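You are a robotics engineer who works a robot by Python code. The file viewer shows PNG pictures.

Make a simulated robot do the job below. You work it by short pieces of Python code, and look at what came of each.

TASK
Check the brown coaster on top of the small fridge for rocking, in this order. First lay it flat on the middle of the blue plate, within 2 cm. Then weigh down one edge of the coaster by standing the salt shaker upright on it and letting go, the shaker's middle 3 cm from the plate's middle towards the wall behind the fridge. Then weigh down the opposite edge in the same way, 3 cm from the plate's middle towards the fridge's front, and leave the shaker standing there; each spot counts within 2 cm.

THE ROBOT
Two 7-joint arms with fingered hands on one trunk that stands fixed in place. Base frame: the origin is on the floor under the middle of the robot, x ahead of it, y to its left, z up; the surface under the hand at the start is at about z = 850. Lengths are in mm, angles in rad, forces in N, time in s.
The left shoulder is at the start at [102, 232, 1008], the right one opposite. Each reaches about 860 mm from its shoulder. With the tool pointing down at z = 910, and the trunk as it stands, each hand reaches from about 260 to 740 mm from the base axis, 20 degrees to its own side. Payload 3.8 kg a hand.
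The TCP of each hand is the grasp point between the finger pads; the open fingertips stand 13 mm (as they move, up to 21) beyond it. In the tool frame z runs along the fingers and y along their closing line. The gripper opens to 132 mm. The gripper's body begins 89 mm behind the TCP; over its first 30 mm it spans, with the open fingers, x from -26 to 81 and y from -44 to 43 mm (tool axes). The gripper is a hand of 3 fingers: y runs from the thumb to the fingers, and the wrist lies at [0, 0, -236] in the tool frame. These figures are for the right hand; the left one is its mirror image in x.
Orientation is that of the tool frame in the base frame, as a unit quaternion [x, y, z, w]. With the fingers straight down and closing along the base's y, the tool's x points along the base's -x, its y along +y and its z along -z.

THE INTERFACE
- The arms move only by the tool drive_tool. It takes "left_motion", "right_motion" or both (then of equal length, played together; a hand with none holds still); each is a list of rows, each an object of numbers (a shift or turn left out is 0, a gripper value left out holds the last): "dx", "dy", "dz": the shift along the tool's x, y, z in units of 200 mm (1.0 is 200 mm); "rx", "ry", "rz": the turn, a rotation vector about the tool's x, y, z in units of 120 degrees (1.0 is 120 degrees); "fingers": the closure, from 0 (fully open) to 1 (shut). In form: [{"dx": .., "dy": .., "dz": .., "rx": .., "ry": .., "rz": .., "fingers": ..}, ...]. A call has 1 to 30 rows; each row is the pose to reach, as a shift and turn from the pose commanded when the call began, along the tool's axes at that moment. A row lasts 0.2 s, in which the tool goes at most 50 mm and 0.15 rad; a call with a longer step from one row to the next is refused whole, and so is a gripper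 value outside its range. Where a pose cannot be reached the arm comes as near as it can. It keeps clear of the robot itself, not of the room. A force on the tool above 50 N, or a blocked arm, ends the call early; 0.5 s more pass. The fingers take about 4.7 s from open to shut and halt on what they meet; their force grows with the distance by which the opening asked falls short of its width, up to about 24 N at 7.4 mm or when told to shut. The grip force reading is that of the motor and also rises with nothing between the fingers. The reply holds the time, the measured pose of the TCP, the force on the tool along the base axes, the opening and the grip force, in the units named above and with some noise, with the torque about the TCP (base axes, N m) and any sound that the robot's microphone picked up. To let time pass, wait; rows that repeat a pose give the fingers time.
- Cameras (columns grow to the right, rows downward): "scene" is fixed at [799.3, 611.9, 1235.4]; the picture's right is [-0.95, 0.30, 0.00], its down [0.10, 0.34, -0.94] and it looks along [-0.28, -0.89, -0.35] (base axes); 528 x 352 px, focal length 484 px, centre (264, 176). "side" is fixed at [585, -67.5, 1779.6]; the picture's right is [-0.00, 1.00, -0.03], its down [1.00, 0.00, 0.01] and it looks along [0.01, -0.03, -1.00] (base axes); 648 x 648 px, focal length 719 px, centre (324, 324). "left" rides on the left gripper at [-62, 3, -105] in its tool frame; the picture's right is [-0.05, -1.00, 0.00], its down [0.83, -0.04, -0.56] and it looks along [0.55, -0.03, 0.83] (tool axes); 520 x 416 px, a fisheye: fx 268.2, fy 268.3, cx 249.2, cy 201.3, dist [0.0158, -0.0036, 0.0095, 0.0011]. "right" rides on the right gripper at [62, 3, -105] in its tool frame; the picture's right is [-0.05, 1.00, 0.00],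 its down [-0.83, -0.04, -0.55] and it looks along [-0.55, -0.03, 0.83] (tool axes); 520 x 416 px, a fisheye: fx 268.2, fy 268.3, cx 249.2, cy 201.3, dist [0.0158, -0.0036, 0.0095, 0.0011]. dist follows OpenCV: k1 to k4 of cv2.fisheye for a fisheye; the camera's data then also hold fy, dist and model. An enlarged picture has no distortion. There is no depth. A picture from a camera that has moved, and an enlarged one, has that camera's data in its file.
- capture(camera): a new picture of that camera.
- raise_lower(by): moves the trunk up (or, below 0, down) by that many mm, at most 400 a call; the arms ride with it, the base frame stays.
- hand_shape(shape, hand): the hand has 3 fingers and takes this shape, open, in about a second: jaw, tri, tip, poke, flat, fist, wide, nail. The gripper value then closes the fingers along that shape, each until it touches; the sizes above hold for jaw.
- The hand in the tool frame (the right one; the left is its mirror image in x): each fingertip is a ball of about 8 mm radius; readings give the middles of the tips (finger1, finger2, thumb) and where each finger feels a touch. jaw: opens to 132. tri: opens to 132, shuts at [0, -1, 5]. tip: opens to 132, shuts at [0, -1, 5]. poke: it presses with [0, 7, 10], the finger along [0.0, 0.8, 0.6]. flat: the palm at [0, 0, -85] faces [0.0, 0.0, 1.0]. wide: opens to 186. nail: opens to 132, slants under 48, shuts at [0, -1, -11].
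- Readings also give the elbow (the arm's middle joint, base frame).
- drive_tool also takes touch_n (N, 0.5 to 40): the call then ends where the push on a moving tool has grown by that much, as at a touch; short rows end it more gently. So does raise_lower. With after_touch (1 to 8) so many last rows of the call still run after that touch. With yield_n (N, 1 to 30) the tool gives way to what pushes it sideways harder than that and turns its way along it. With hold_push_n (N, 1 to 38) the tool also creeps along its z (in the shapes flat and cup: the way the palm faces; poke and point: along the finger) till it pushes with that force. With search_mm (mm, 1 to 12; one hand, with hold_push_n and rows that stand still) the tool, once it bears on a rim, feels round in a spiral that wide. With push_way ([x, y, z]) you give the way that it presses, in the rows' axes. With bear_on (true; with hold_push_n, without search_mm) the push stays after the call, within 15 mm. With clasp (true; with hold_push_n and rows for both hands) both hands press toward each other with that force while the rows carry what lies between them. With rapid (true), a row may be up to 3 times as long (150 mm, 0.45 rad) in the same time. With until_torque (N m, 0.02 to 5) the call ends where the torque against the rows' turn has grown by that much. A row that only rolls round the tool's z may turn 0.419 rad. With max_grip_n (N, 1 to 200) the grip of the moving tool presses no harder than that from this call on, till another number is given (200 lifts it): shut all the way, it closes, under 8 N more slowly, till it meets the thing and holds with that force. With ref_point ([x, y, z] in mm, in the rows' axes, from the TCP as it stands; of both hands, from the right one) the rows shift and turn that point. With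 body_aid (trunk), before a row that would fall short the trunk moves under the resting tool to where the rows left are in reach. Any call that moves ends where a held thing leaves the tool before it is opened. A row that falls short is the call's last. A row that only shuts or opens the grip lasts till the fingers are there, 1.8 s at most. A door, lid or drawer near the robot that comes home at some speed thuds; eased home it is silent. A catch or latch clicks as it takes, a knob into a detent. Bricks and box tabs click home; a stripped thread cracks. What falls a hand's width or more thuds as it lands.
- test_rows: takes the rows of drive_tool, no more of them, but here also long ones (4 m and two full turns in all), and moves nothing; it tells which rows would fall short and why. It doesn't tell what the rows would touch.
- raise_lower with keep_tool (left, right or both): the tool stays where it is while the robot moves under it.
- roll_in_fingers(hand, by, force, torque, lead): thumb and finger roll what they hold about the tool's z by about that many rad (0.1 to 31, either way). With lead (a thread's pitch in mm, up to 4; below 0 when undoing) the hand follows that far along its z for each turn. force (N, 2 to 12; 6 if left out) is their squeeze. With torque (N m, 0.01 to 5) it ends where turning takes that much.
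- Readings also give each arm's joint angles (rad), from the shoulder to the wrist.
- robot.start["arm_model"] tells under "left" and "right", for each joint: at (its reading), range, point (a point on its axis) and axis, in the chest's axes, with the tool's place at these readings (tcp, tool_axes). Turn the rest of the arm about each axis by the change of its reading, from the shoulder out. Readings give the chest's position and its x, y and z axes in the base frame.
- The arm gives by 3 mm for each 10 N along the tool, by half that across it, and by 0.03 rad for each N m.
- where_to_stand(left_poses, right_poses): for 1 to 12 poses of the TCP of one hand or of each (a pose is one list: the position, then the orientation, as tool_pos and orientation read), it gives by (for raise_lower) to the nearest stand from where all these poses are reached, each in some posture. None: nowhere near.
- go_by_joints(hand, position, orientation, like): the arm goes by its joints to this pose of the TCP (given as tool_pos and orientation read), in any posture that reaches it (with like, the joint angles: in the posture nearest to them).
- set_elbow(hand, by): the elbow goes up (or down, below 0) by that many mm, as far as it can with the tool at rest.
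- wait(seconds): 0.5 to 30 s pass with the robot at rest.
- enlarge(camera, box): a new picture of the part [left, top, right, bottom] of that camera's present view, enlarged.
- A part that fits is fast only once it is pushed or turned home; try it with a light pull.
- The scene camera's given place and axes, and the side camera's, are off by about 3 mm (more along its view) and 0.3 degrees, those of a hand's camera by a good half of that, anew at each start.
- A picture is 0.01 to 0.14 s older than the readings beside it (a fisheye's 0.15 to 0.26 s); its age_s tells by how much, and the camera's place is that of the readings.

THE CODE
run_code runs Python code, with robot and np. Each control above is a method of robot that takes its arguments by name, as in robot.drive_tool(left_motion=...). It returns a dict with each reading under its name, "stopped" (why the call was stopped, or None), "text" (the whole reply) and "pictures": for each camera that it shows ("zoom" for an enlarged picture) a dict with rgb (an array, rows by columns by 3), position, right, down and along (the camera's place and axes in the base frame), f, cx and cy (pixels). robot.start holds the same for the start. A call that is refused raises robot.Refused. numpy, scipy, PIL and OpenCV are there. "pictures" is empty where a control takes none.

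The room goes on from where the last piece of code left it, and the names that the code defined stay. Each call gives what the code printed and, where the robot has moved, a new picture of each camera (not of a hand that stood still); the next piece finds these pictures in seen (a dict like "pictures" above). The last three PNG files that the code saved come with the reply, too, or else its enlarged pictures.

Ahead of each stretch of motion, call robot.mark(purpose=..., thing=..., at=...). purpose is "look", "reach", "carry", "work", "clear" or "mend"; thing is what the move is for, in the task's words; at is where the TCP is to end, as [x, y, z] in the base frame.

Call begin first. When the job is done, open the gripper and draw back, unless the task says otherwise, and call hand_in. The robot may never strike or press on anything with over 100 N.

Request:
begin()

```text
The code runs in /workdir/runs/start0.
clock: 0.0
left_tool_pos: [424.3, 118.8, 1059.9]
left_orientation: [-0.001, 1.0, -0.001, 0.0]
left_ft_force: [1.0, -0.2, -0.4]
left_wrist_torque: [-0.02, 0.02, -0.03]
left_finger_gap: 131.7
left_finger_force: 0.0
left_shape: jaw
left_fingertips: [[-11.0, 74.1, 4.7], [11.7, 73.8, 5.5], [-0.5, -75.2, 4.3]]
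left_joint angles: [2.515, 1.094, -1.058, 1.74, -1.002, 2.011, -0.171]
left_elbow: [350.6, 373.2, 1154.7]
right_tool_pos: [514.2, -318.1, 1016.7]
right_orientation: [0.0, 1.0, 0.0, 0.001]
right_ft_force: [-0.5, 0.3, 0.3]
right_wrist_torque: [0.01, 0.01, -0.02]
right_finger_gap: 131.7
right_finger_force: 0.2
right_shape: jaw
right_fingertips: [[11.9, 73.3, 5.5], [-12.1, 74.6, 5.4], [-0.2, -74.7, 4.1]]
right_joint angles: [2.386, 1.461, -1.218, 1.536, -1.237, 2.011, 2.272]
right_elbow: [292.1, -467.5, 1119.5]
trunk travel left (down, up): [-293.0, 188.0]
chest position: [55.8, 0.4, 994.9]
chest axes: [[0.8396, 0.0003, -0.5431], [-0.0004, 1.0, 0.0], [0.5431, 0.0002, 0.8396]]
at 0 s; pictures: scene, right, left, side
```

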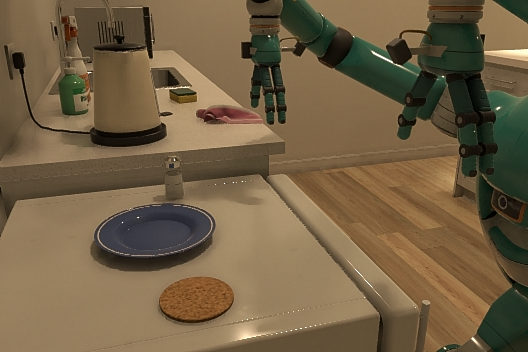

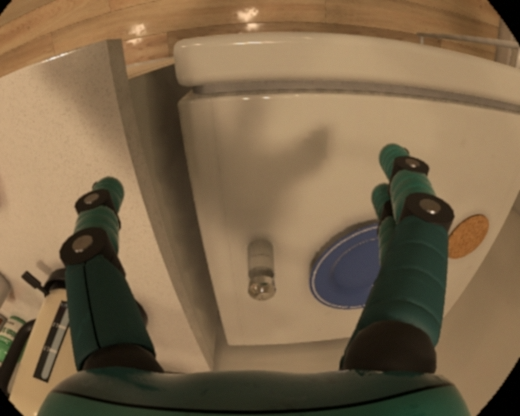

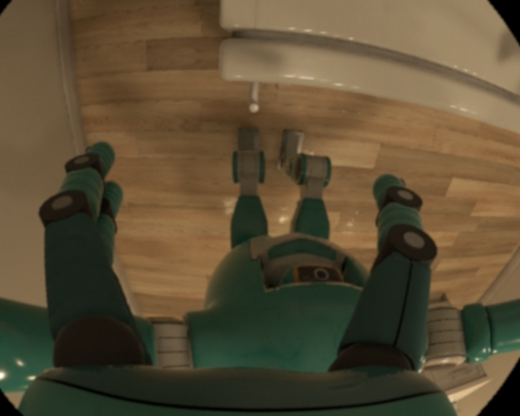

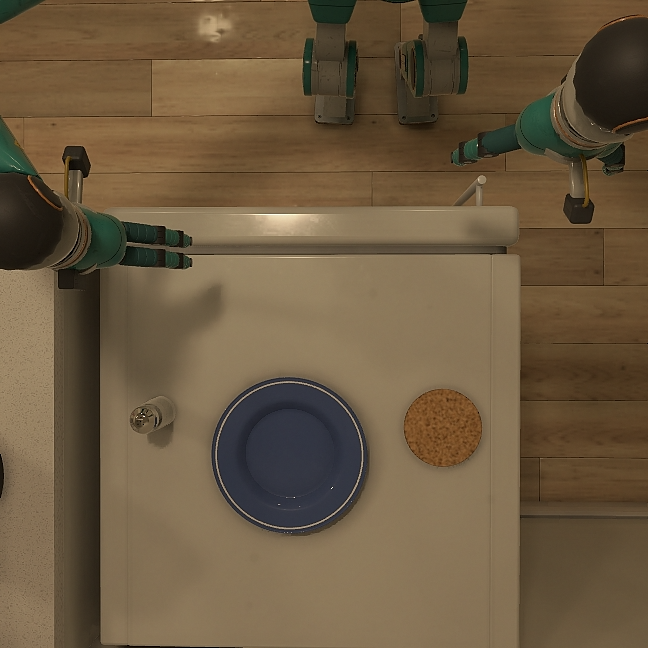

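```python
import json
print(robot.start.keys())
for k,p in robot.start['pictures'].items():
    print(k,{a:(np.round(b,4).tolist() if not isinstance(b,str) else b) for a,b in p.items() if a!='rgb'})
print(robot.start['arm_model'])
from PIL import Image
Z={}
for name,cam,box in [('side_coaster','side',[388,373,498,483]),('side_plate','side',[200,366,380,546]),('side_shaker','side',[100,360,208,468])]:
    r=robot.enlarge(camera=cam,box=box)
    p=r['pictures']['zoom'];Z[name]=p
    print(name,p['rgb'].shape,{a:(np.round(b,4).tolist() if not isinstance(b,str) else b) for a,b in p.items() if a!='rgb'})
    Image.fromarray(p['rgb']).save(name+'.png')
```

```text
dict_keys(['stopped', 'text', 'clock', 'left_tool_pos', 'left_orientation', 'left_ft_force', 'left_wrist_torque', 'left_finger_gap', 'left_finger_force', 'left_shape', 'left_fingertips', 'left_joint angles', 'left_elbow', 'right_tool_pos', 'right_orientation', 'right_ft_force', 'right_wrist_torque', 'right_finger_gap', 'right_finger_force', 'right_shape', 'right_fingertips', 'right_joint angles', 'right_elbow', 'trunk travel left (down, up)', 'chest position', 'chest axes', 'pictures', 'arm_model'])
scene {'position': [799.3, 611.9, 1235.4], 'right': [-0.9549, 0.2969, 0.0], 'down': [0.1046, 0.3364, -0.9359], 'along': [-0.2778, -0.8937, -0.3523], 'f': 483.6, 'cx': 264.0, 'cy': 176.0, 'age_s': 0.081}
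right {'position': [450.4, -316.3, 1121.5], 'right': [0.0522, 0.9986, -0.0006], 'down': [0.83, -0.043, 0.5561], 'along': [0.5554, -0.0295, -0.8311], 'f': 268.2, 'cx': 249.2, 'cy': 201.3, 'fy': 268.3, 'dist': [0.0158, -0.0036, 0.0095, 0.0011], 'model': 'fisheye', 'age_s': 0.182}
left {'position': [484.6, 121.4, 1164.8], 'right': [0.0549, -0.9985, -0.0002], 'down': [-0.8309, -0.0458, 0.5546], 'along': [-0.5538, -0.0303, -0.8321], 'f': 268.2, 'cx': 249.2, 'cy': 201.3, 'fy': 268.3, 'dist': [0.0158, -0.0036, 0.0095, 0.0011], 'model': 'fisheye', 'age_s': 0.191}
side {'position': [585.0, -67.5, 1779.6], 'right': [-0.0004, 0.9994, -0.0342], 'down': [1.0, 0.0006, 0.0057], 'along': [0.0057, -0.0342, -0.9994], 'f': 719.1, 'cx': 324.0, 'cy': 324.0, 'age_s': 0.093}
{'left': {'at': [2.51467, 1.09467, -1.05784, 1.73974, -1.00199, 2.00992, -0.17087], 'range': [[-1.15192, 2.96706], [-0.40143, 2.56563], [-2.56563, 2.56563], [0.03491, 2.51327], [-2.86234, 2.86234], [-2.00713, 2.00713], [-3.00197, 3.00197]], 'point': [[20.0, 173.9, 0.0], [32.0, 232.0, 35.3], [71.7, 281.7, 108.1], [163.5, 373.6, 295.0], [165.6, 299.6, 361.8], [145.2, 119.1, 451.1], [175.0, 119.1, 404.9]], 'axis': [[0.0, -0.9553, -0.2955], [-0.8099, -0.1734, 0.5604], [-0.4109, -0.5142, -0.7529], [0.9111, -0.2612, -0.3189], [0.1013, 0.8918, -0.441], [0.8273, 0.1707, 0.5351], [-0.5431, 0.0002, 0.8397]], 'slides': [False, False, False, False, False, False, False], 'tcp': [273.5, 119.1, 252.6], 'tool_axes': [[-0.8397, -0.0007, -0.5431], [-0.0005, 1.0, -0.0005], [0.5431, -0.0002, -0.8397]]}, 'right': {'at': [2.38517, 1.46032, -1.21772, 1.53589, -1.23726, 2.00992, 2.27294], 'range': [[-1.15192, 2.96706], [-0.40143, 2.56563], [-2.56563, 2.56563], [0.03491, 2.51327], [-2.86234, 2.86234], [-2.00713, 2.00713], [-3.00197, 3.00197]], 'point':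 [[20.0, -173.9, 0.0], [34.0, -232.5, 33.7], [60.5, -308.9, 86.7], [132.3, -469.1, 231.5], [173.3, -437.4, 316.7], [243.8, -319.1, 465.0], [273.7, -319.1, 418.8]], 'axis': [[0.0, -0.9553, 0.2955], [0.7272, -0.2028, -0.6557], [0.2739, -0.7902, 0.5482], [-0.9, -0.0097, 0.4357], [0.3483, 0.5849, 0.7325], [-0.5422, 0.7632, -0.3515], [0.544, 0.0, -0.8391]], 'slides': [False, False, False, False, False, False, False], 'tcp': [372.3, -319.1, 266.7], 'tool_axes': [[-0.8391, -0.0004, -0.544], [-0.0003, 1.0, -0.0002], [0.544, 0.0, -0.8391]]}}
side_coaster (648, 648, 3) {'position': [585.0, -67.5, 1779.6], 'right': [-0.0004, 0.9994, -0.0342], 'down': [1.0, 0.0006, 0.0057], 'along': [0.0057, -0.0342, -0.9994], 'f': 4235.9, 'cx': -377.0, 'cy': -288.7, 'age_s': 0.093}
side_plate (648, 648, 3) {'position': [585.0, -67.5, 1779.6], 'right': [-0.0004, 0.9994, -0.0342], 'down': [1.0, 0.0006, 0.0057], 'along': [0.0057, -0.0342, -0.9994], 'f': 2588.6, 'cx': 446.4, 'cy': -151.2, 'age_s': 0.093}
side_shaker (648, 648, 3) {'position': [585.0, -67.5, 1779.6], 'right': [-0.0004, 0.9994, -0.0342], 'down': [1.0, 0.0006, 0.0057], 'along': [0.0057, -0.0342, -0.9994], 'f': 4314.3, 'cx': 1344.0, 'cy': -216.0, 'age_s': 0.093}
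at 0 s; pictures: side_coaster.png, side_plate.png, side_shaker.png
```

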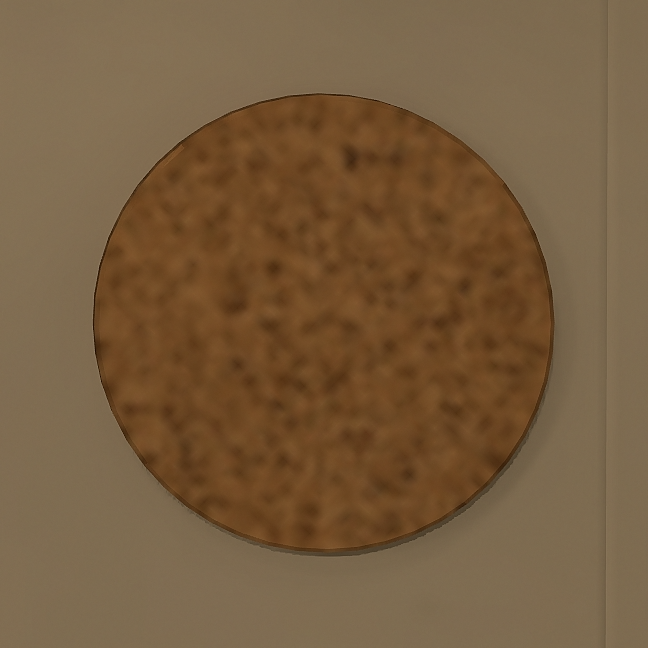

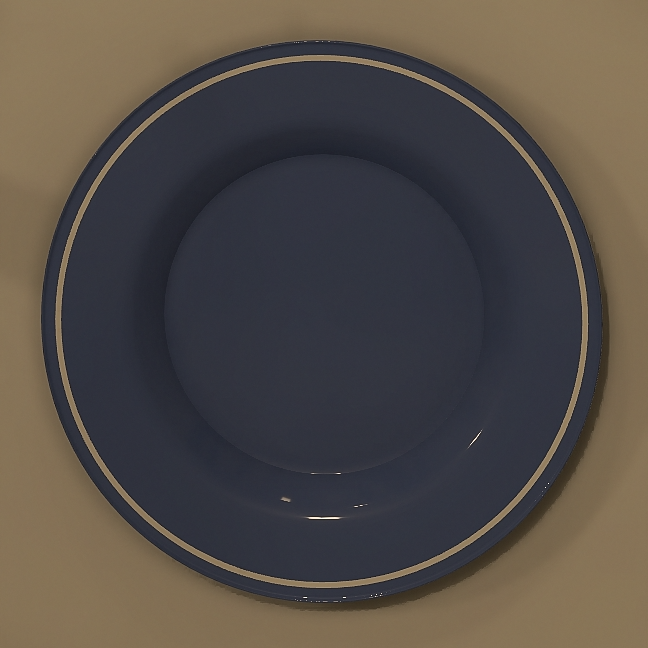

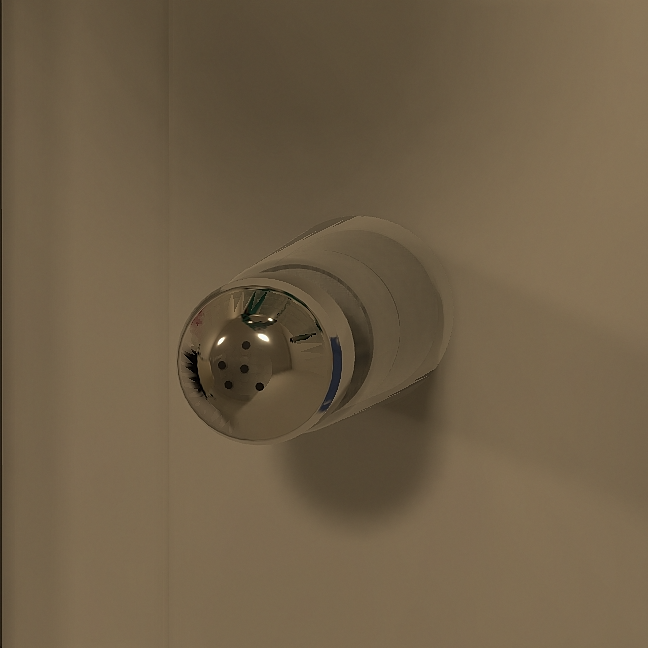

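```python
for name,cam,box in [('scene_coaster','scene',[152,268,242,328]),('scene_plate','scene',[85,185,225,275]),('scene_shaker','scene',[130,146,220,206])]:
    r=robot.enlarge(camera=cam,box=box)
    p=r['pictures']['zoom'];Z[name]=p
    print(name,p['rgb'].shape,{a:(np.round(b,4).tolist() if not isinstance(b,str) else b) for a,b in p.items() if a!='rgb'})
    Image.fromarray(p['rgb']).save(name+'.png')
```

```text
scene_coaster (352, 528, 3) {'position': [799.3, 611.9, 1235.4], 'right': [-0.9549, 0.2969, 0.0], 'down': [0.1046, 0.3364, -0.9359], 'along': [-0.2778, -0.8937, -0.3523], 'f': 2836.9, 'cx': 657.1, 'cy': -539.7, 'age_s': 0.081}
scene_plate (352, 528, 3) {'position': [799.3, 611.9, 1235.4], 'right': [-0.9549, 0.2969, 0.0], 'down': [0.1046, 0.3364, -0.9359], 'along': [-0.2778, -0.8937, -0.3523], 'f': 1823.7, 'cx': 675.1, 'cy': -27.7, 'age_s': 0.081}
scene_shaker (352, 528, 3) {'position': [799.3, 611.9, 1235.4], 'right': [-0.9549, 0.2969, 0.0], 'down': [0.1046, 0.3364, -0.9359], 'along': [-0.2778, -0.8937, -0.3523], 'f': 2836.9, 'cx': 786.1, 'cy': 176.0, 'age_s': 0.081}
at 0 s; pictures: scene_coaster.png, scene_plate.png, scene_shaker.png
```

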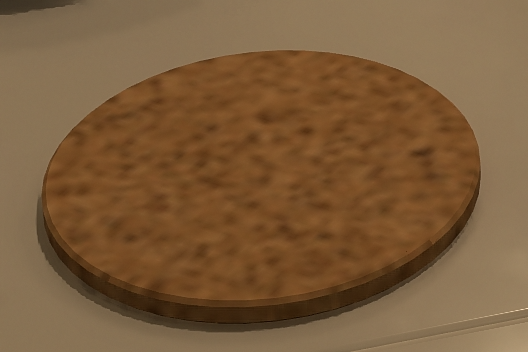

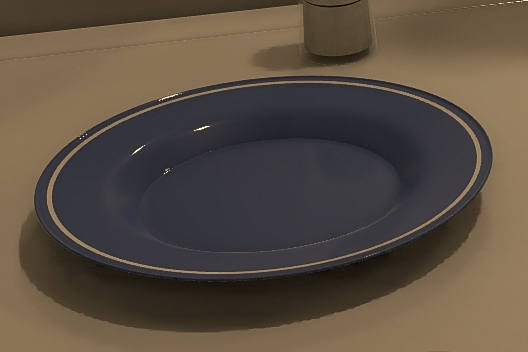

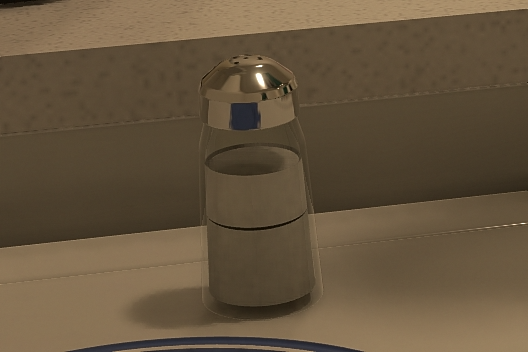

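```python
from scipy.optimize import least_squares
from scipy.spatial.transform import Rotation as Rot
import cv2
def ray(p,u,v):
    if p.get('model')=='fisheye':
        K=np.array([[p['f'],0,p['cx']],[0,p['fy'],p['cy']],[0,0,1]])
        a,b=cv2.fisheye.undistortPoints(np.array([[[u,v]]],float),K,np.array(p['dist'],float))[0,0]
    else:
        a=(u-p['cx'])/p['f'];b=(v-p['cy'])/p['f']
    d=a*np.array(p['right'])+b*np.array(p['down'])+np.array(p['along'])
    return np.array(p['position'],float),d/np.linalg.norm(d)
def onz(p,u,v,z):
    o,d=ray(p,u,v);return o+d*(z-o[2])/d[2]
def proj(p,X):
    X=np.atleast_2d(X)-np.array(p['position'])
    c=np.stack([X@np.array(p['right']),X@np.array(p['down']),X@np.array(p['along'])],1)
    if p.get('model')=='fisheye':
        r=np.hypot(c[:,0],c[:,1]);th=np.arctan2(r,c[:,2]);k=p['dist']
        td=th*(1+k[0]*th**2+k[1]*th**4+k[2]*th**6+k[3]*th**8)
        return np.stack([p['cx']+p['f']*td*c[:,0]/r,p['cy']+p['fy']*td*c[:,1]/r],1)
    return np.stack([p['cx']+p['f']*c[:,0]/c[:,2],p['cy']+p['f']*c[:,1]/c[:,2]],1)
def tri(obs):
    A=np.zeros((3,3));b=np.zeros(3)
    for p,u,v in obs:
        o,d=ray(p,u,v);M=np.eye(3)-np.outer(d,d);A+=M;b+=M@o
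    X=np.linalg.solve(A,b)
    return X,[np.linalg.norm(np.cross(X-ray(p,u,v)[0],ray(p,u,v)[1])) for p,u,v in obs]
def fitcirc(obs,x0):
    def f(x):
        return [np.linalg.norm(onz(p,u,v,x[2])[:2]-x[:2])-x[3] for p,pts in obs for u,v in pts]
    s=least_squares(f,x0);return s.x.round(1),np.round(s.fun,1)
print('coaster',fitcirc([(Z['side_coaster'],[(94,323),(553.5,323),(323,94),(323,552)]),(Z['scene_coaster'],[(42,200),(481,162),(290,50),(225,307),(100,277),(400,268),(150,81),(420,84)])],[720,50,856,50]))
print('plate rim',fitcirc([(Z['side_plate'],[(41,322),(602,322),(322,41),(322,602)]),(Z['scene_plate'],[(34,200),(493,155),(310,75.5),(215,281)])],[750,-140,870,100]))
print('plate line',fitcirc([(Z['side_plate'],[(58.5,322),(585,322),(322,58),(322,585)]),(Z['scene_plate'],[(50,198),(479,156),(310,82),(215,273)])],[750,-140,870,100]))
print('plate well',fitcirc([(Z['side_plate'],[(164,314),(484,314),(323,154),(323,474)]),(Z['scene_plate'],[(140,208),(401,185),(295,138),(240,252)])],[750,-140,860,60]))
print('dark spot',tri([(Z['side_coaster'],351,158),(Z['scene_coaster'],421,153)]))
print('shaker top',tri([(Z['side_shaker'],244,369),(Z['scene_shaker'],247,58)]))
for z in (846,850,854):
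    print(z,'shaker base',onz(Z['side_shaker'],366,303,z),onz(Z['scene_shaker'],263,297,z))
S=robot.start['pictures']
print('corner', tri([(S['side'],520,255),(S['scene'],380,312)]))
```

```text
coaster (array([722.1,  54.1, 850.9,  50. ]), array([ 0.3, -0.4, -1.6,  1.7, -0.7,  1.1,  1.1, -0.2, -0.7,  0.8, -1.2,
       -0.3]))
plate rim (array([ 756.4, -143. ,  866.4,   99.8]), array([-0.1, -0.6, -1.6,  0.7, -1.1,  1.4,  0.5,  0.8]))
plate line (array([ 756.4, -143. ,  866. ,   93.5]), array([ 0.2, -0.2, -1.3,  1.2, -1.3,  1.4, -0.1,  0.1]))
plate well (array([ 756. , -143. ,  853.7,   56.9]), array([ 0.8,  0.5, -0.7,  1.9, -0.7,  1.9, -1.8, -1.9]))
dark spot (array([686.40887204,  59.81202963, 852.23756492]), [np.float64(1.160158130027116), np.float64(1.1601581300271382)])
shaker top (array([ 704.13570099, -313.71850361,  934.90397854]), [np.float64(1.526469603502964), np.float64(1.5264696035028116)])
846 shaker base [ 703.78969952 -313.09041172  846.        ] [ 702.73564005 -315.4858896   846.        ]
850 shaker base [ 703.28074622 -312.03818202  850.        ] [ 703.72756978 -305.9595836   850.        ]
854 shaker base [ 702.77179292 -310.98595232  854.        ] [ 704.71949952 -296.43327759  854.        ]
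corner (array([500.17220686, 153.10868945, 847.7256095 ]), [np.float64(1.5470032543047556), np.float64(1.5470032543046577)])
at 0 s; pictures: none, as the robot has not moved
```

```python
for name,cam,box in [('scene_lhand','scene',[370,80,520,180]),('scene_rhand','scene',[215,58,320,128]),('side_lhand','side',[440,70,640,270])]:
    r=robot.enlarge(camera=cam,box=box)
    p=r['pictures']['zoom'];Z[name]=p
    im=np.clip((p['rgb']/255.)**0.6*255,0,255).astype(np.uint8)
    Image.fromarray(im).resize((int(im.shape[1]*1.6),int(im.shape[0]*1.6)),Image.LANCZOS).save(name+'.png')
p=Z['scene_coaster']
a=onz(p,225,307,851);print(a)
for dz in (1,0,-4,-5,-6,-7):print(dz,proj(p,a+[0,0,dz]))
print(robot.start['text'])
```

```text
[737.74985869 101.58851416 851.        ]
1 [[224.56003001 303.19088156]]
0 [[224.81041911 307.06559446]]
-4 [[225.80908329 322.51968973]]
-5 [[226.05802878 326.37206322]]
-6 [[226.30668706 330.21999202]]
-7 [[226.5550586  334.06348382]]
clock: 0.0
left_tool_pos: [424.3, 118.8, 1059.9]
left_orientation: [-0.001, 1.0, -0.001, 0.0]
left_ft_force: [1.0, -0.2, -0.4]
left_wrist_torque: [-0.02, 0.02, -0.03]
left_finger_gap: 131.7
left_finger_force: 0.0
left_shape: jaw
left_fingertips: [[-11.0, 74.1, 4.7], [11.7, 73.8, 5.5], [-0.5, -75.2, 4.3]]
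left_joint angles: [2.515, 1.094, -1.058, 1.74, -1.002, 2.011, -0.171]
left_elbow: [350.6, 373.2, 1154.7]
right_tool_pos: [514.2, -318.1, 1016.7]
right_orientation: [0.0, 1.0, 0.0, 0.001]
right_ft_force: [-0.5, 0.3, 0.3]
right_wrist_torque: [0.01, 0.01, -0.02]
right_finger_gap: 131.7
right_finger_force: 0.2
right_shape: jaw
right_fingertips: [[11.9, 73.3, 5.5], [-12.1, 74.6, 5.4], [-0.2, -74.7, 4.1]]
right_joint angles: [2.386, 1.461, -1.218, 1.536, -1.237, 2.011, 2.272]
right_elbow: [292.1, -467.5, 1119.5]
trunk travel left (down, up): [-293.0, 188.0]
chest position: [55.8, 0.4, 994.9]
chest axes: [[0.8396, 0.0003, -0.5431], [-0.0004, 1.0, 0.0], [0.5431, 0.0002, 0.8396]]
at 0 s; pictures: scene_lhand.png, scene_rhand.png, side_lhand.png
```

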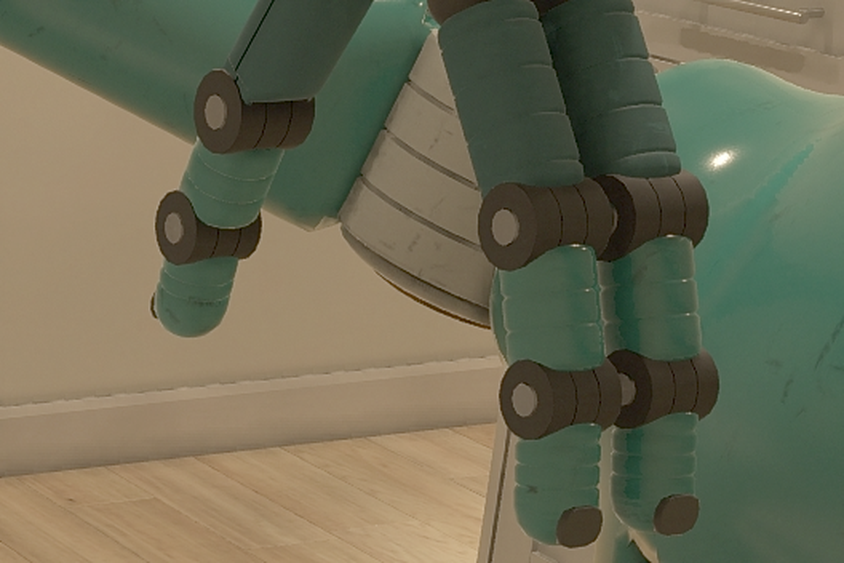

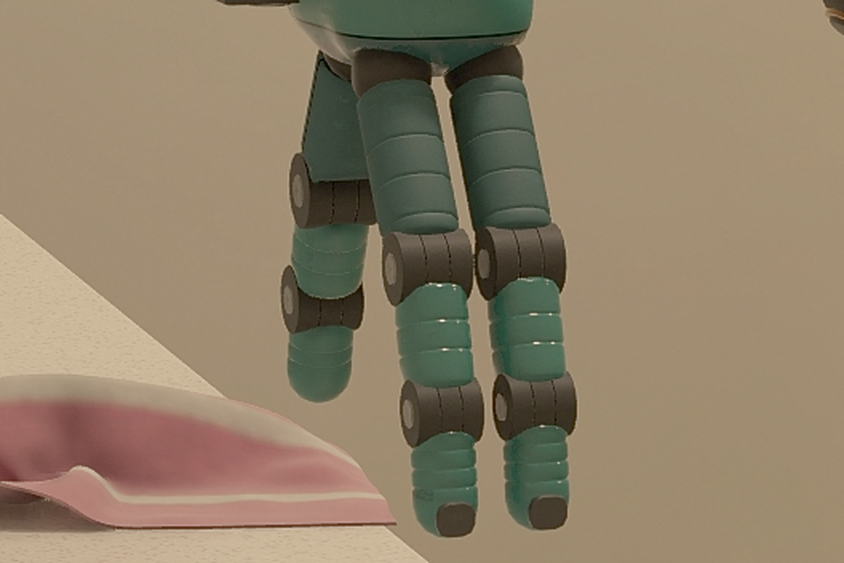

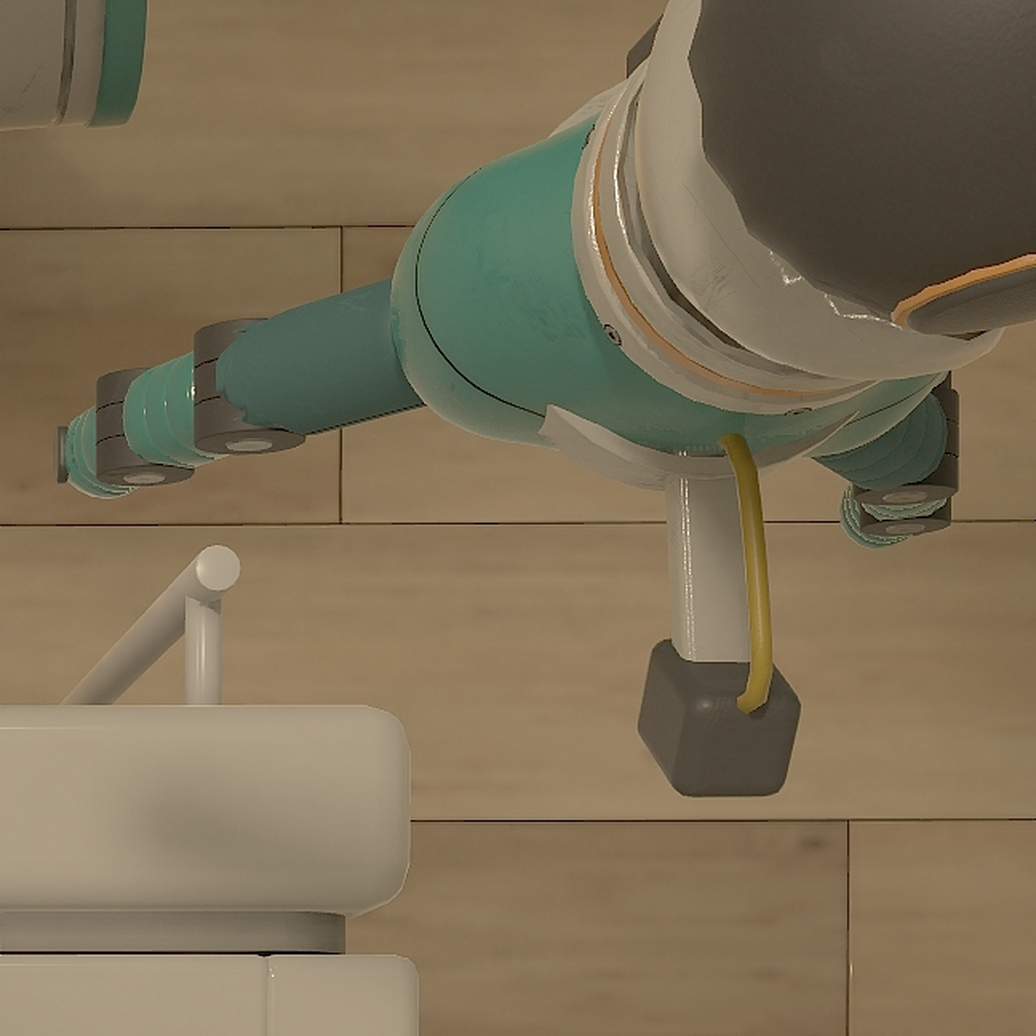

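```python
def Rdown(yaw=0,tilt=0):
    # yaw about base z (deg); tilt: about the tool's y (closing line), + = fingers point away from the robot
    return Rot.from_euler('z',yaw,degrees=True)*Rot.from_euler('y',180-tilt,degrees=True)
def pose(p,R): return list(map(float,p))+list(map(float,R.as_quat()))
C=[722,54,862];P=[756,-143,870];SH=[704,-313,905]
for hand in ('left','right'):
    for yaw in (-45,0,45,90,-90):
        for tilt in (0,):
            ps=[pose(C,Rdown(yaw,tilt)),pose(P,Rdown(yaw,tilt)),pose(np.add(C,[0,0,50]),Rdown(yaw,tilt)),pose(np.add(P,[0,0,50]),Rdown(yaw,tilt))]
            try:
                r=robot.where_to_stand(**{hand+'_poses':ps});print(hand,yaw,tilt,r['text'])
            except robot.Refused as e: print(hand,yaw,'ref',e)
```

```text
left -45 0 by: None
left 0 0 by: None
left 45 0 by: None
left 90 0 by: None
left -90 0 by: None
right -45 0 by: None
right 0 0 by: None
right 45 0 by: None
right 90 0 by: None
right -90 0 by: None
at 0 s; pictures: scene, side
```

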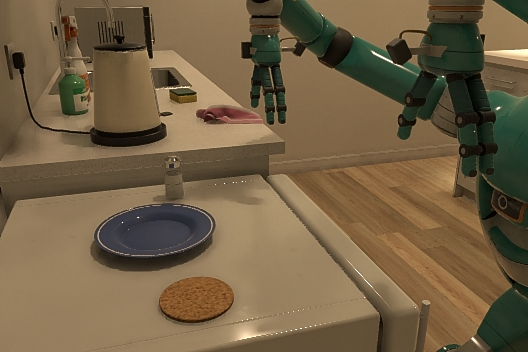

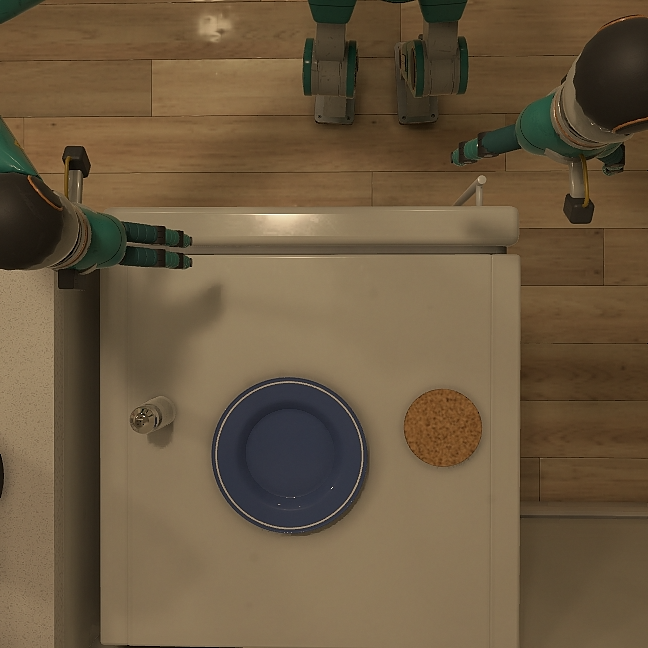

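```python
print(Rdown(0,20).as_matrix().round(2))
for hand,yaws in (('left',(-25,)),('right',(15,))):
    for yaw in yaws:
        for tilt in (0,5,10,15,20,25,30,40):
            out=[]
            for X in (C,P,SH,[786,-143,915]):
                r=robot.where_to_stand(**{hand+'_poses':[pose(X,Rdown(yaw,tilt))]});out.append(r['text'])
            print(hand,yaw,tilt,out)
```

```text
[[-0.94  0.    0.34]
 [ 0.    1.    0.  ]
 [-0.34  0.   -0.94]]
left -25 0 ['by: None', 'by: None', 'by: None', 'by: None']
left -25 5 ['by: None', 'by: None', 'by: None', 'by: None']
left -25 10 ['by: None', 'by: None', 'by: None', 'by: None']
left -25 15 ['by: 0.0', 'by: None', 'by: None', 'by: None']
left -25 20 ['by: 0.0', 'by: None', 'by: None', 'by: None']
left -25 25 ['by: 0.0', 'by: None', 'by: None', 'by: None']
left -25 30 ['by: 0.0', 'by: None', 'by: None', 'by: None']
left -25 40 ['by: 0.0', 'by: None', 'by: None', 'by: None']
right 15 0 ['by: None', 'by: None', 'by: None', 'by: None']
right 15 5 ['by: None', 'by: None', 'by: None', 'by: None']
right 15 10 ['by: None', 'by: None', 'by: 0.0', 'by: None']
right 15 15 ['by: None', 'by: None', 'by: 0.0', 'by: None']
right 15 20 ['by: None', 'by: 0.0', 'by: 0.0', 'by: None']
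right 15 25 ['by: 0.0', 'by: 0.0', 'by: 0.0', 'by: None']
right 15 30 ['by: 0.0', 'by: 0.0', 'by: 0.0', 'by: 0.0']
right 15 40 ['by: 0.0', 'by: 0.0', 'by: 0.0', 'by: 0.0']
at 0 s; pictures: scene, side
```

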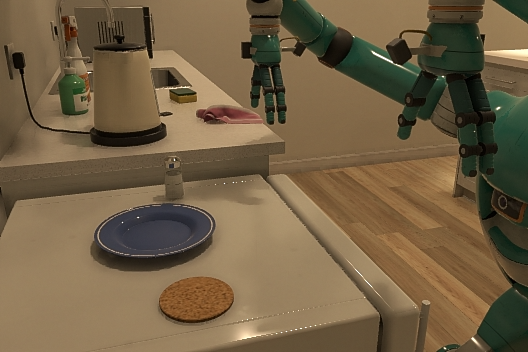

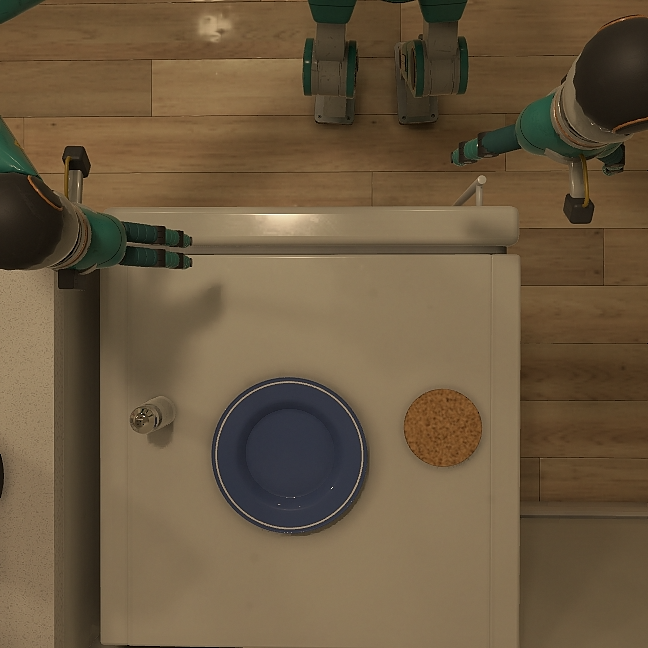

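```python
last=robot.start
def cur(r=None):
    r=r or last
    return np.array(r['right_tool_pos'],float),Rot.from_quat(r['right_orientation'])
cmd=[np.array(last['right_tool_pos'],float),Rot.from_quat(last['right_orientation'])]
def to_rows(poses,base=None):
    p0,R0=base or cmd
    rows=[]
    for q in poses:
        p,R=q[0],q[1]
        d=R0.inv().apply(np.array(p)-p0)/200;w=(R0.inv()*R).as_rotvec()/np.radians(120)
        row=dict(zip(('dx','dy','dz','rx','ry','rz'),map(float,list(d)+list(w))))
        if len(q)>2 and q[2] is not None: row['fingers']=float(q[2])
        rows.append(row)
    return rows
def ease(t): return t*t*(3-2*t)
def bez(pts,s):
    pts=[np.array(p,float) for p in pts]
    while len(pts)>1: pts=[(1-s)*a+s*b for a,b in zip(pts[:-1],pts[1:])]
    return pts[0]
def slerp(Ra,Rb,s): return Ra*Rot.from_rotvec((Ra.inv()*Rb).as_rotvec()*s)
def path(pts,Ra,Rb,n,f=None):
    return [(bez(pts,ease(i/n)),slerp(Ra,Rb,ease(i/n)),f) for i in range(1,n+1)]
def show(r):
    print('\n'.join(l for l in r['text'].split('\n') if not l.startswith('left_') and not l.startswith('chest axes') and not l.startswith('trunk')))
def go(poses,**kw):
    global last,cmd
    last=robot.drive_tool(right_motion=to_rows(poses),**kw)
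    if last['stopped']: cmd=list(cur())
    else: cmd=[np.array(poses[-1][0],float),poses[-1][1]]
    show(last);return last
def tips(r=None):
    r=r or last
    p,R=cur(r);return p+R.apply(np.array(r['right_fingertips']))
a_tool=np.array([12,116,0.9]);a_tool/=np.linalg.norm(a_tool)
def Rpinch(yaw,tilt): return Rdown(yaw,0)*Rot.from_rotvec(-np.radians(tilt)*a_tool)
f1=np.array([12,57.5,10.9]);th=np.array([0,-58.5,10.0]);mid=(f1+th)/2
RC=Rpinch(16,28)
print(RC.as_matrix().round(3),RC.apply(f1),RC.apply(th),RC.apply([-12,57.5,10.9]))
pC=np.array([722,54,846+8.5])-RC.apply(mid);print(pC)
pre=pC+[0,0,28]
RP=Rpinch(6,28);pP=np.array([756,-143,853+8.5])-RP.apply(mid)
P1=path([cmd[0],[650,-60,990],pre],cmd[1],RC,18,0.14)
print(robot.test_rows(right_motion=to_rows(P1+[(pC,RC),(pC+[0,0,50],RC),(pP+[0,0,45],RP),(pP,RP)]))['text'])
print(max(np.linalg.norm(a[0]-b[0]) for a,b in zip(P1[:-1],P1[1:])))
for p,R in ((pC,RC),(pC+[0,0,50],RC),(pP+[0,0,45],RP)): print(np.linalg.norm(p+R.apply([0,0,-236])-[102,-232,1007]))
```

```text
[[-0.852 -0.29   0.435]
 [-0.236  0.956  0.176]
 [-0.467  0.047 -0.883]] [-22.17473084  54.04644334 -12.50293066] [ 21.33434279 -54.15226512 -11.60293066] [-1.72100731 59.70280501 -1.29352538]
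[722.42019402  54.05291089 866.55293066]
every row is in reach
right fingertips at the last pose, as now bent (base frame): [[738.0, -71.0, 868.0], [760.0, -69.0, 879.0], [766.0, -218.0, 867.0]]
38.59522273536273
576.5634834389023
584.5669090959973
562.9455146757716
at 0 s; pictures: scene, side
```

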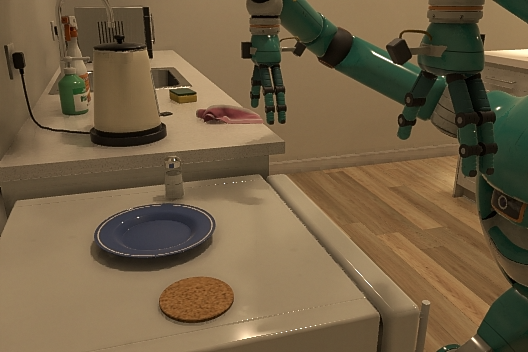

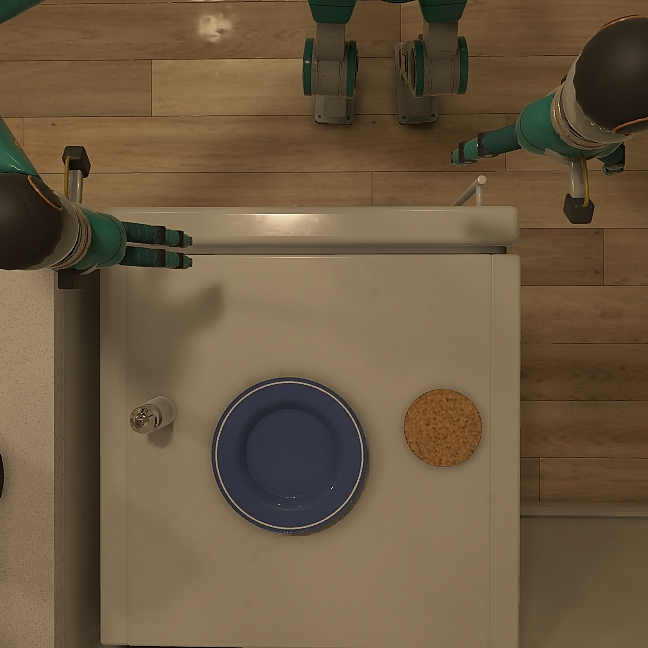

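```python
robot.mark(purpose='reach',thing='brown coaster',at=[float(v) for v in pC])
r=go(P1)
print(tips().round(1))
def zoom(name,cam,box,save=True,g=0.7,marks=None):
    p=robot.enlarge(camera=cam,box=box)['pictures']['zoom'];Z[name]=p
    if save:
        im=np.ascontiguousarray(np.clip((p['rgb']/255.)**g*255,0,255).astype(np.uint8))
        if marks is not None:
            for u,v in proj(p,marks): cv2.drawMarker(im,(int(round(u)),int(round(v))),(255,0,0),cv2.MARKER_CROSS,9,1)
        Image.fromarray(im).save(name+'.png')
    return p
M=np.vstack([tips(),[722,54,851.5]])
zoom('a_side','side',[373,358,513,498],marks=M)
zoom('a_scene','scene',[122,225,272,325],marks=M)
```

```text
clock: 4.1
right_tool_pos: [721.9, 53.2, 894.9]
right_orientation: [-0.135, 0.961, 0.058, 0.233]
right_ft_force: [-0.2, 0.5, -0.6]
right_wrist_torque: [-0.01, 0.0, 0.03]
right_finger_gap: 113.3
right_finger_force: 0.1
right_shape: jaw
right_fingertips: [[11.5, 65.1, 4.4], [-11.8, 65.1, 5.1], [-0.3, -66.3, 4.7]]
right_joint angles: [2.339, 0.525, -1.417, 0.937, -1.618, 1.239, 2.251]
right_elbow: [418.3, -206.6, 1069.5]
right joints allow a turn about the tool's z of: [0.698, -5.236]
chest position: [55.8, 0.3, 994.8]
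[[695.3 113.6 888.8]
 [715.5 119.1 899. ]
 [743.2  -9.3 887.7]]
at 4 s; pictures: scene, right, side, a_side.png, a_scene.png
```

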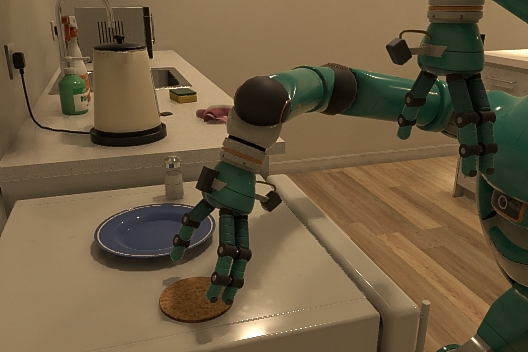

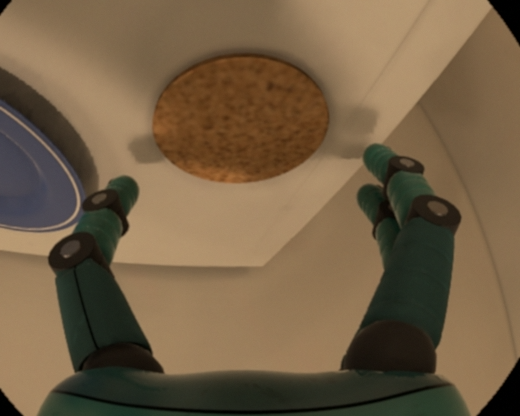

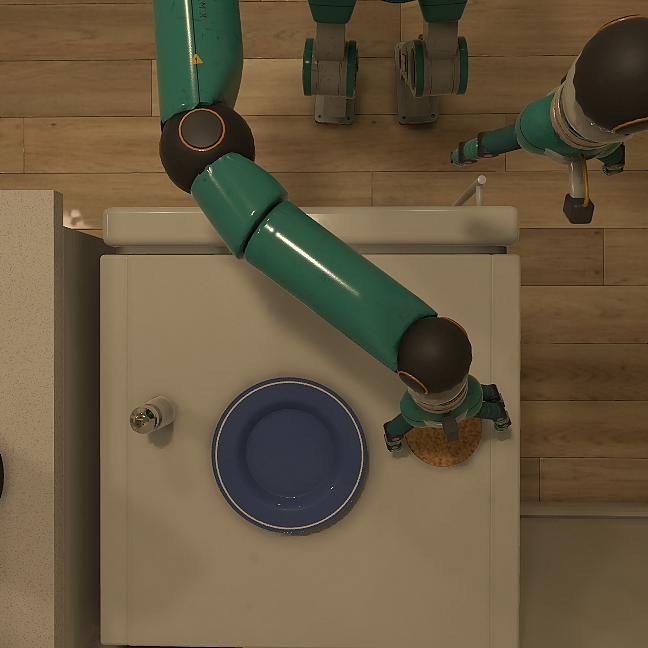

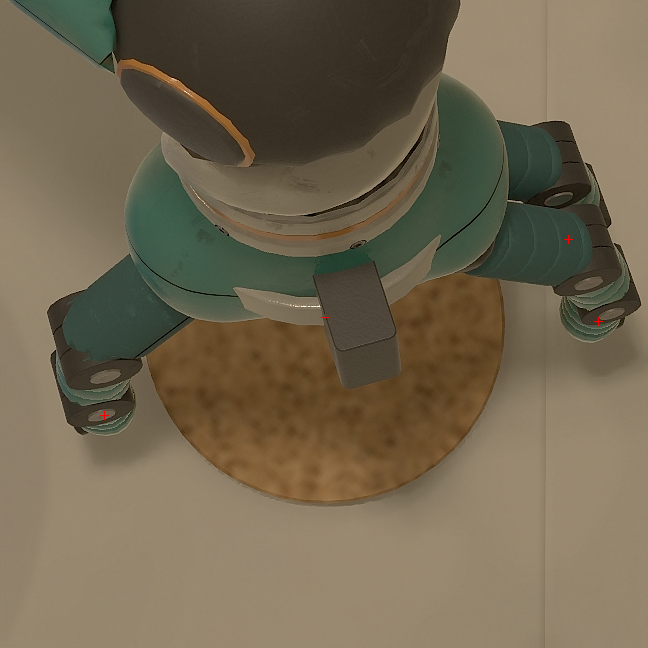

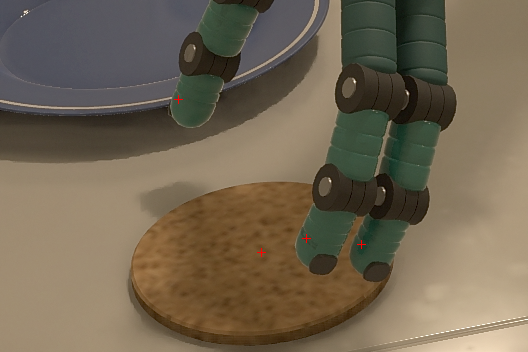

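```python
p=zoom('a_hand','right',[90,20,410,240],marks=M)
print(p['rgb'].shape,{a:b for a,b in p.items() if a!='rgb'})
print({a:b for a,b in seen['right'].items() if a!='rgb'})
pp,RR=cur();print(RR.inv().apply(np.array(p['position'])-pp))
p=zoom('a_hand2','right',[140,38,340,198],marks=M)
zoom('a_scene2','scene',[166,240,266,307],marks=M)
```

```text
(520, 520, 3) {'position': array([622.9,  24.1, 959.9]), 'right': array([-0.241 ,  0.9678,  0.0732]), 'down': array([0.4811, 0.0536, 0.8751]), 'along': array([ 0.8429,  0.2461, -0.4785]), 'f': 319.7, 'cx': 258.1, 'cy': 380.9, 'age_s': 0.199}
{'position': array([622.9,  24.1, 959.9]), 'right': array([-0.241 ,  0.9678,  0.0732]), 'down': array([0.4811, 0.0536, 0.8751]), 'along': array([ 0.8429,  0.2461, -0.4785]), 'f': 268.2, 'cx': 249.2, 'cy': 201.3, 'fy': 268.3, 'dist': array([ 0.0158, -0.0036,  0.0095,  0.0011]), 'model': 'fisheye', 'age_s': 0.199}
[  61.25701667    3.69628237 -105.38845006]
at 4 s; pictures: a_hand.png, a_hand2.png, a_scene2.png
```

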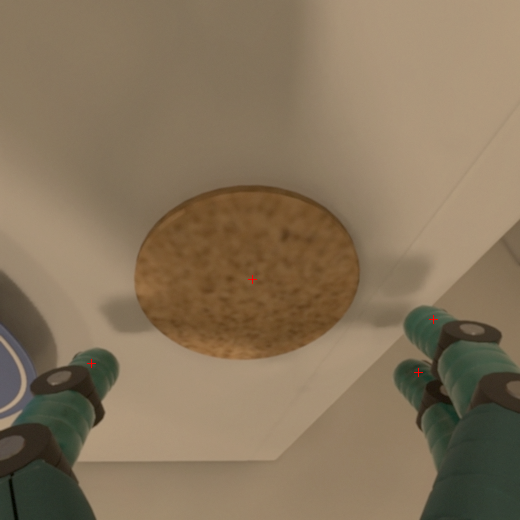

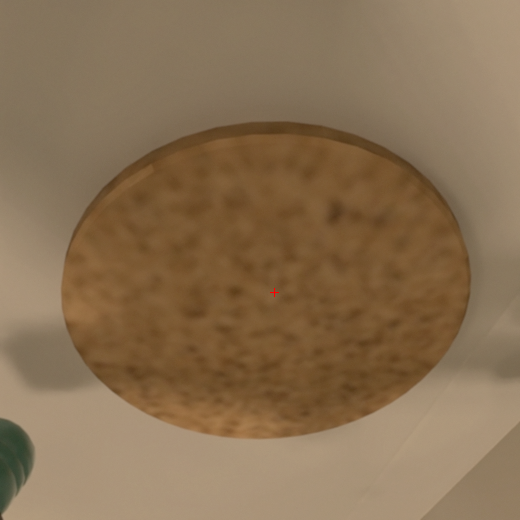

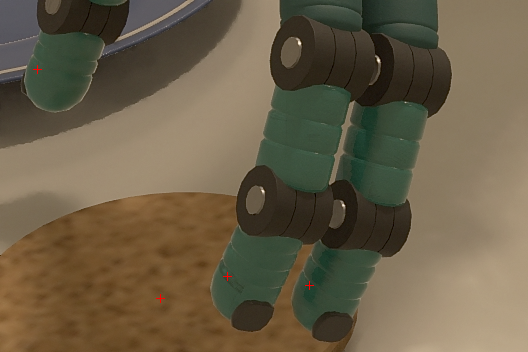

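```python
for n in ('a_hand','a_hand2','a_scene2','a_side'): print(n,proj(Z[n],M).round(1).tolist())
p=Z['a_hand2']
pts=[(61.5,290),(470.5,280),(262,438.5),(272,134),(110,388),(420,382),(150,166),(400,172)]
def fitR(p,pts,R,x0):
    s=least_squares(lambda x:[np.linalg.norm(onz(p,u,v,x[2])[:2]-x[:2])-R for u,v in pts],x0);return s.x.round(1),s.fun.round(1)
im=p['rgb'].astype(float);sat=(im[...,0]-im[...,2])/(im[...,0]+1)
m=(cv2.GaussianBlur(sat,(0,0),1)>0.52).astype(np.uint8)
c=max(cv2.findContours(m,cv2.RETR_EXTERNAL,cv2.CHAIN_APPROX_NONE)[0],key=cv2.contourArea)[:,0,:]
far=[tuple(q+0.5) for q in c[::12] if q[1]>270]
print(fitR(p,pts,50,[722,54,851]))
print(fitR(p,far+[(272,134)]*3,50,[722,54,851]))
near=[tuple(q+0.5) for q in c[::12] if q[1]<230]
def ff(x):
    return [np.linalg.norm(onz(p,u,v,x[2])[:2]-x[:2])-50 for u,v in far]+[np.linalg.norm(onz(p,u,v,x[3])[:2]-x[:2])-50 for u,v in near]
s=least_squares(ff,[722,54,851,846]);print(s.x.round(1),np.abs(s.fun).max())
print(tri([(Z['a_hand2'],335,211),(Z['side_coaster'],351,158)]),tri([(Z['a_hand2'],335,211),(Z['scene_coaster'],421,153)]))
```

```text
a_hand [[432.7, 319.3], [417.7, 372.1], [91.3, 363.0], [251.6, 278.8]]
a_hand2 [[603.3, 365.7], [575.9, 461.4], [-16.7, 445.1], [274.5, 292.2]]
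a_scene2 [[308.9, 285.1], [226.8, 276.0], [36.6, 69.1], [160.2, 297.8]]
a_side [[568.5, 238.9], [597.5, 320.8], [104.3, 415.1], [324.6, 317.2]]
(array([730.9,  54.7, 856.1]), array([ 0. , -0.2,  0.3,  0.5, -0.5,  0.1,  0.2, -0.5]))
(array([730.8,  54.7, 856.2]), array([ 0. ,  0. , -0.1, -0.2,  0. , -0.1, -0.1, -0.1, -0.2, -0.4, -0.3,
       -0.3, -0.2, -0.1, -0.1, -0.1,  0.2,  0.4,  0.3, -0. , -0.1,  0.2,
        0.3, -0. ,  0. ,  0.4,  0.4,  0.2,  0.4,  0.3,  0.1,  0.2, -0.2,
       -0.2, -0.1, -0.3, -0.4, -0.1, -0.3, -0.3, -0.1, -0.2, -0.1, -0.2,
        0. ,  0.5,  0.5,  0.5]))
[731.2  54.8 856.  850.7] 0.3887383274870402
(array([686.05115961,  56.69478473, 867.87568175]), [np.float64(0.7343919628125519), np.float64(0.7343919628124354)]) (array([689.52275153,  61.38775748, 856.18321463]), [np.float64(4.43753981369659), np.float64(4.437539813696615)])
at 4 s; pictures: none, as the robot has not moved
```

```python
T=cmd[0]+cmd[1].apply(np.array([[11.8,65,4.9],[-11.8,65,4.9],[0,-66.2,4.3]]))
print(T.round(1),tips().round(1))
def tipview(cam,X,half,name):
    P=seen[cam];u,v=proj(P,X)[0]
    asp=P['rgb'].shape[1]/P['rgb'].shape[0] if cam!='right' else 1
    box=[int(u-half*asp),int(v-half),int(u+half*asp),int(v+half)]
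    p=robot.enlarge(camera=cam,box=box)['pictures']['zoom'];Z[name]=p
    im=np.ascontiguousarray(np.clip((p['rgb']/255.)**0.55*255,0,255).astype(np.uint8))
    o=np.array(p['position']);d=(X-o)/np.linalg.norm(X-o);e1=np.cross(d,[0.3,0.1,1]);e1/=np.linalg.norm(e1);e2=np.cross(d,e1)
    q=proj(p,[X+8*(np.cos(t)*e1+np.sin(t)*e2) for t in np.linspace(0,2*np.pi,40)])
    cv2.polylines(im,[np.round((q-0.5)*16).astype(np.int32)],True,(255,0,0),1,cv2.LINE_AA,4)
    print(name,im.shape,proj(p,X).round(1))
    return im
for cam,half in (('side',24),('scene',16),('right',36)):
    ims=[tipview(cam,T[i],half,f't_{cam}{i}') for i in ((1,2) if cam=='side' else (0,1,2))]
    Image.fromarray(np.hstack(ims)).save(f't_{cam}.png')
```

```text
[[695.6 114.3 887.8]
 [715.7 119.8 898.8]
 [743.5  -8.5 887.6]] [[695.3 113.6 888.8]
 [715.5 119.1 899. ]
 [743.2  -9.3 887.7]]
t_side1 (648, 648, 3) [[332.6 330.1]]
t_side2 (648, 648, 3) [[327.2 336.7]]
t_scene0 (352, 528, 3) [[268.9 179.6]]
t_scene1 (352, 528, 3) [[273.5 176.2]]
t_scene2 (352, 528, 3) [[270.4 181.4]]
t_right0 (520, 520, 3) [[235.2 279.4]]
t_right1 (520, 520, 3) [[241.5 265.4]]
t_right2 (520, 520, 3) [[287.3 271. ]]
at 4 s; pictures: t_side.png, t_scene.png, t_right.png
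```

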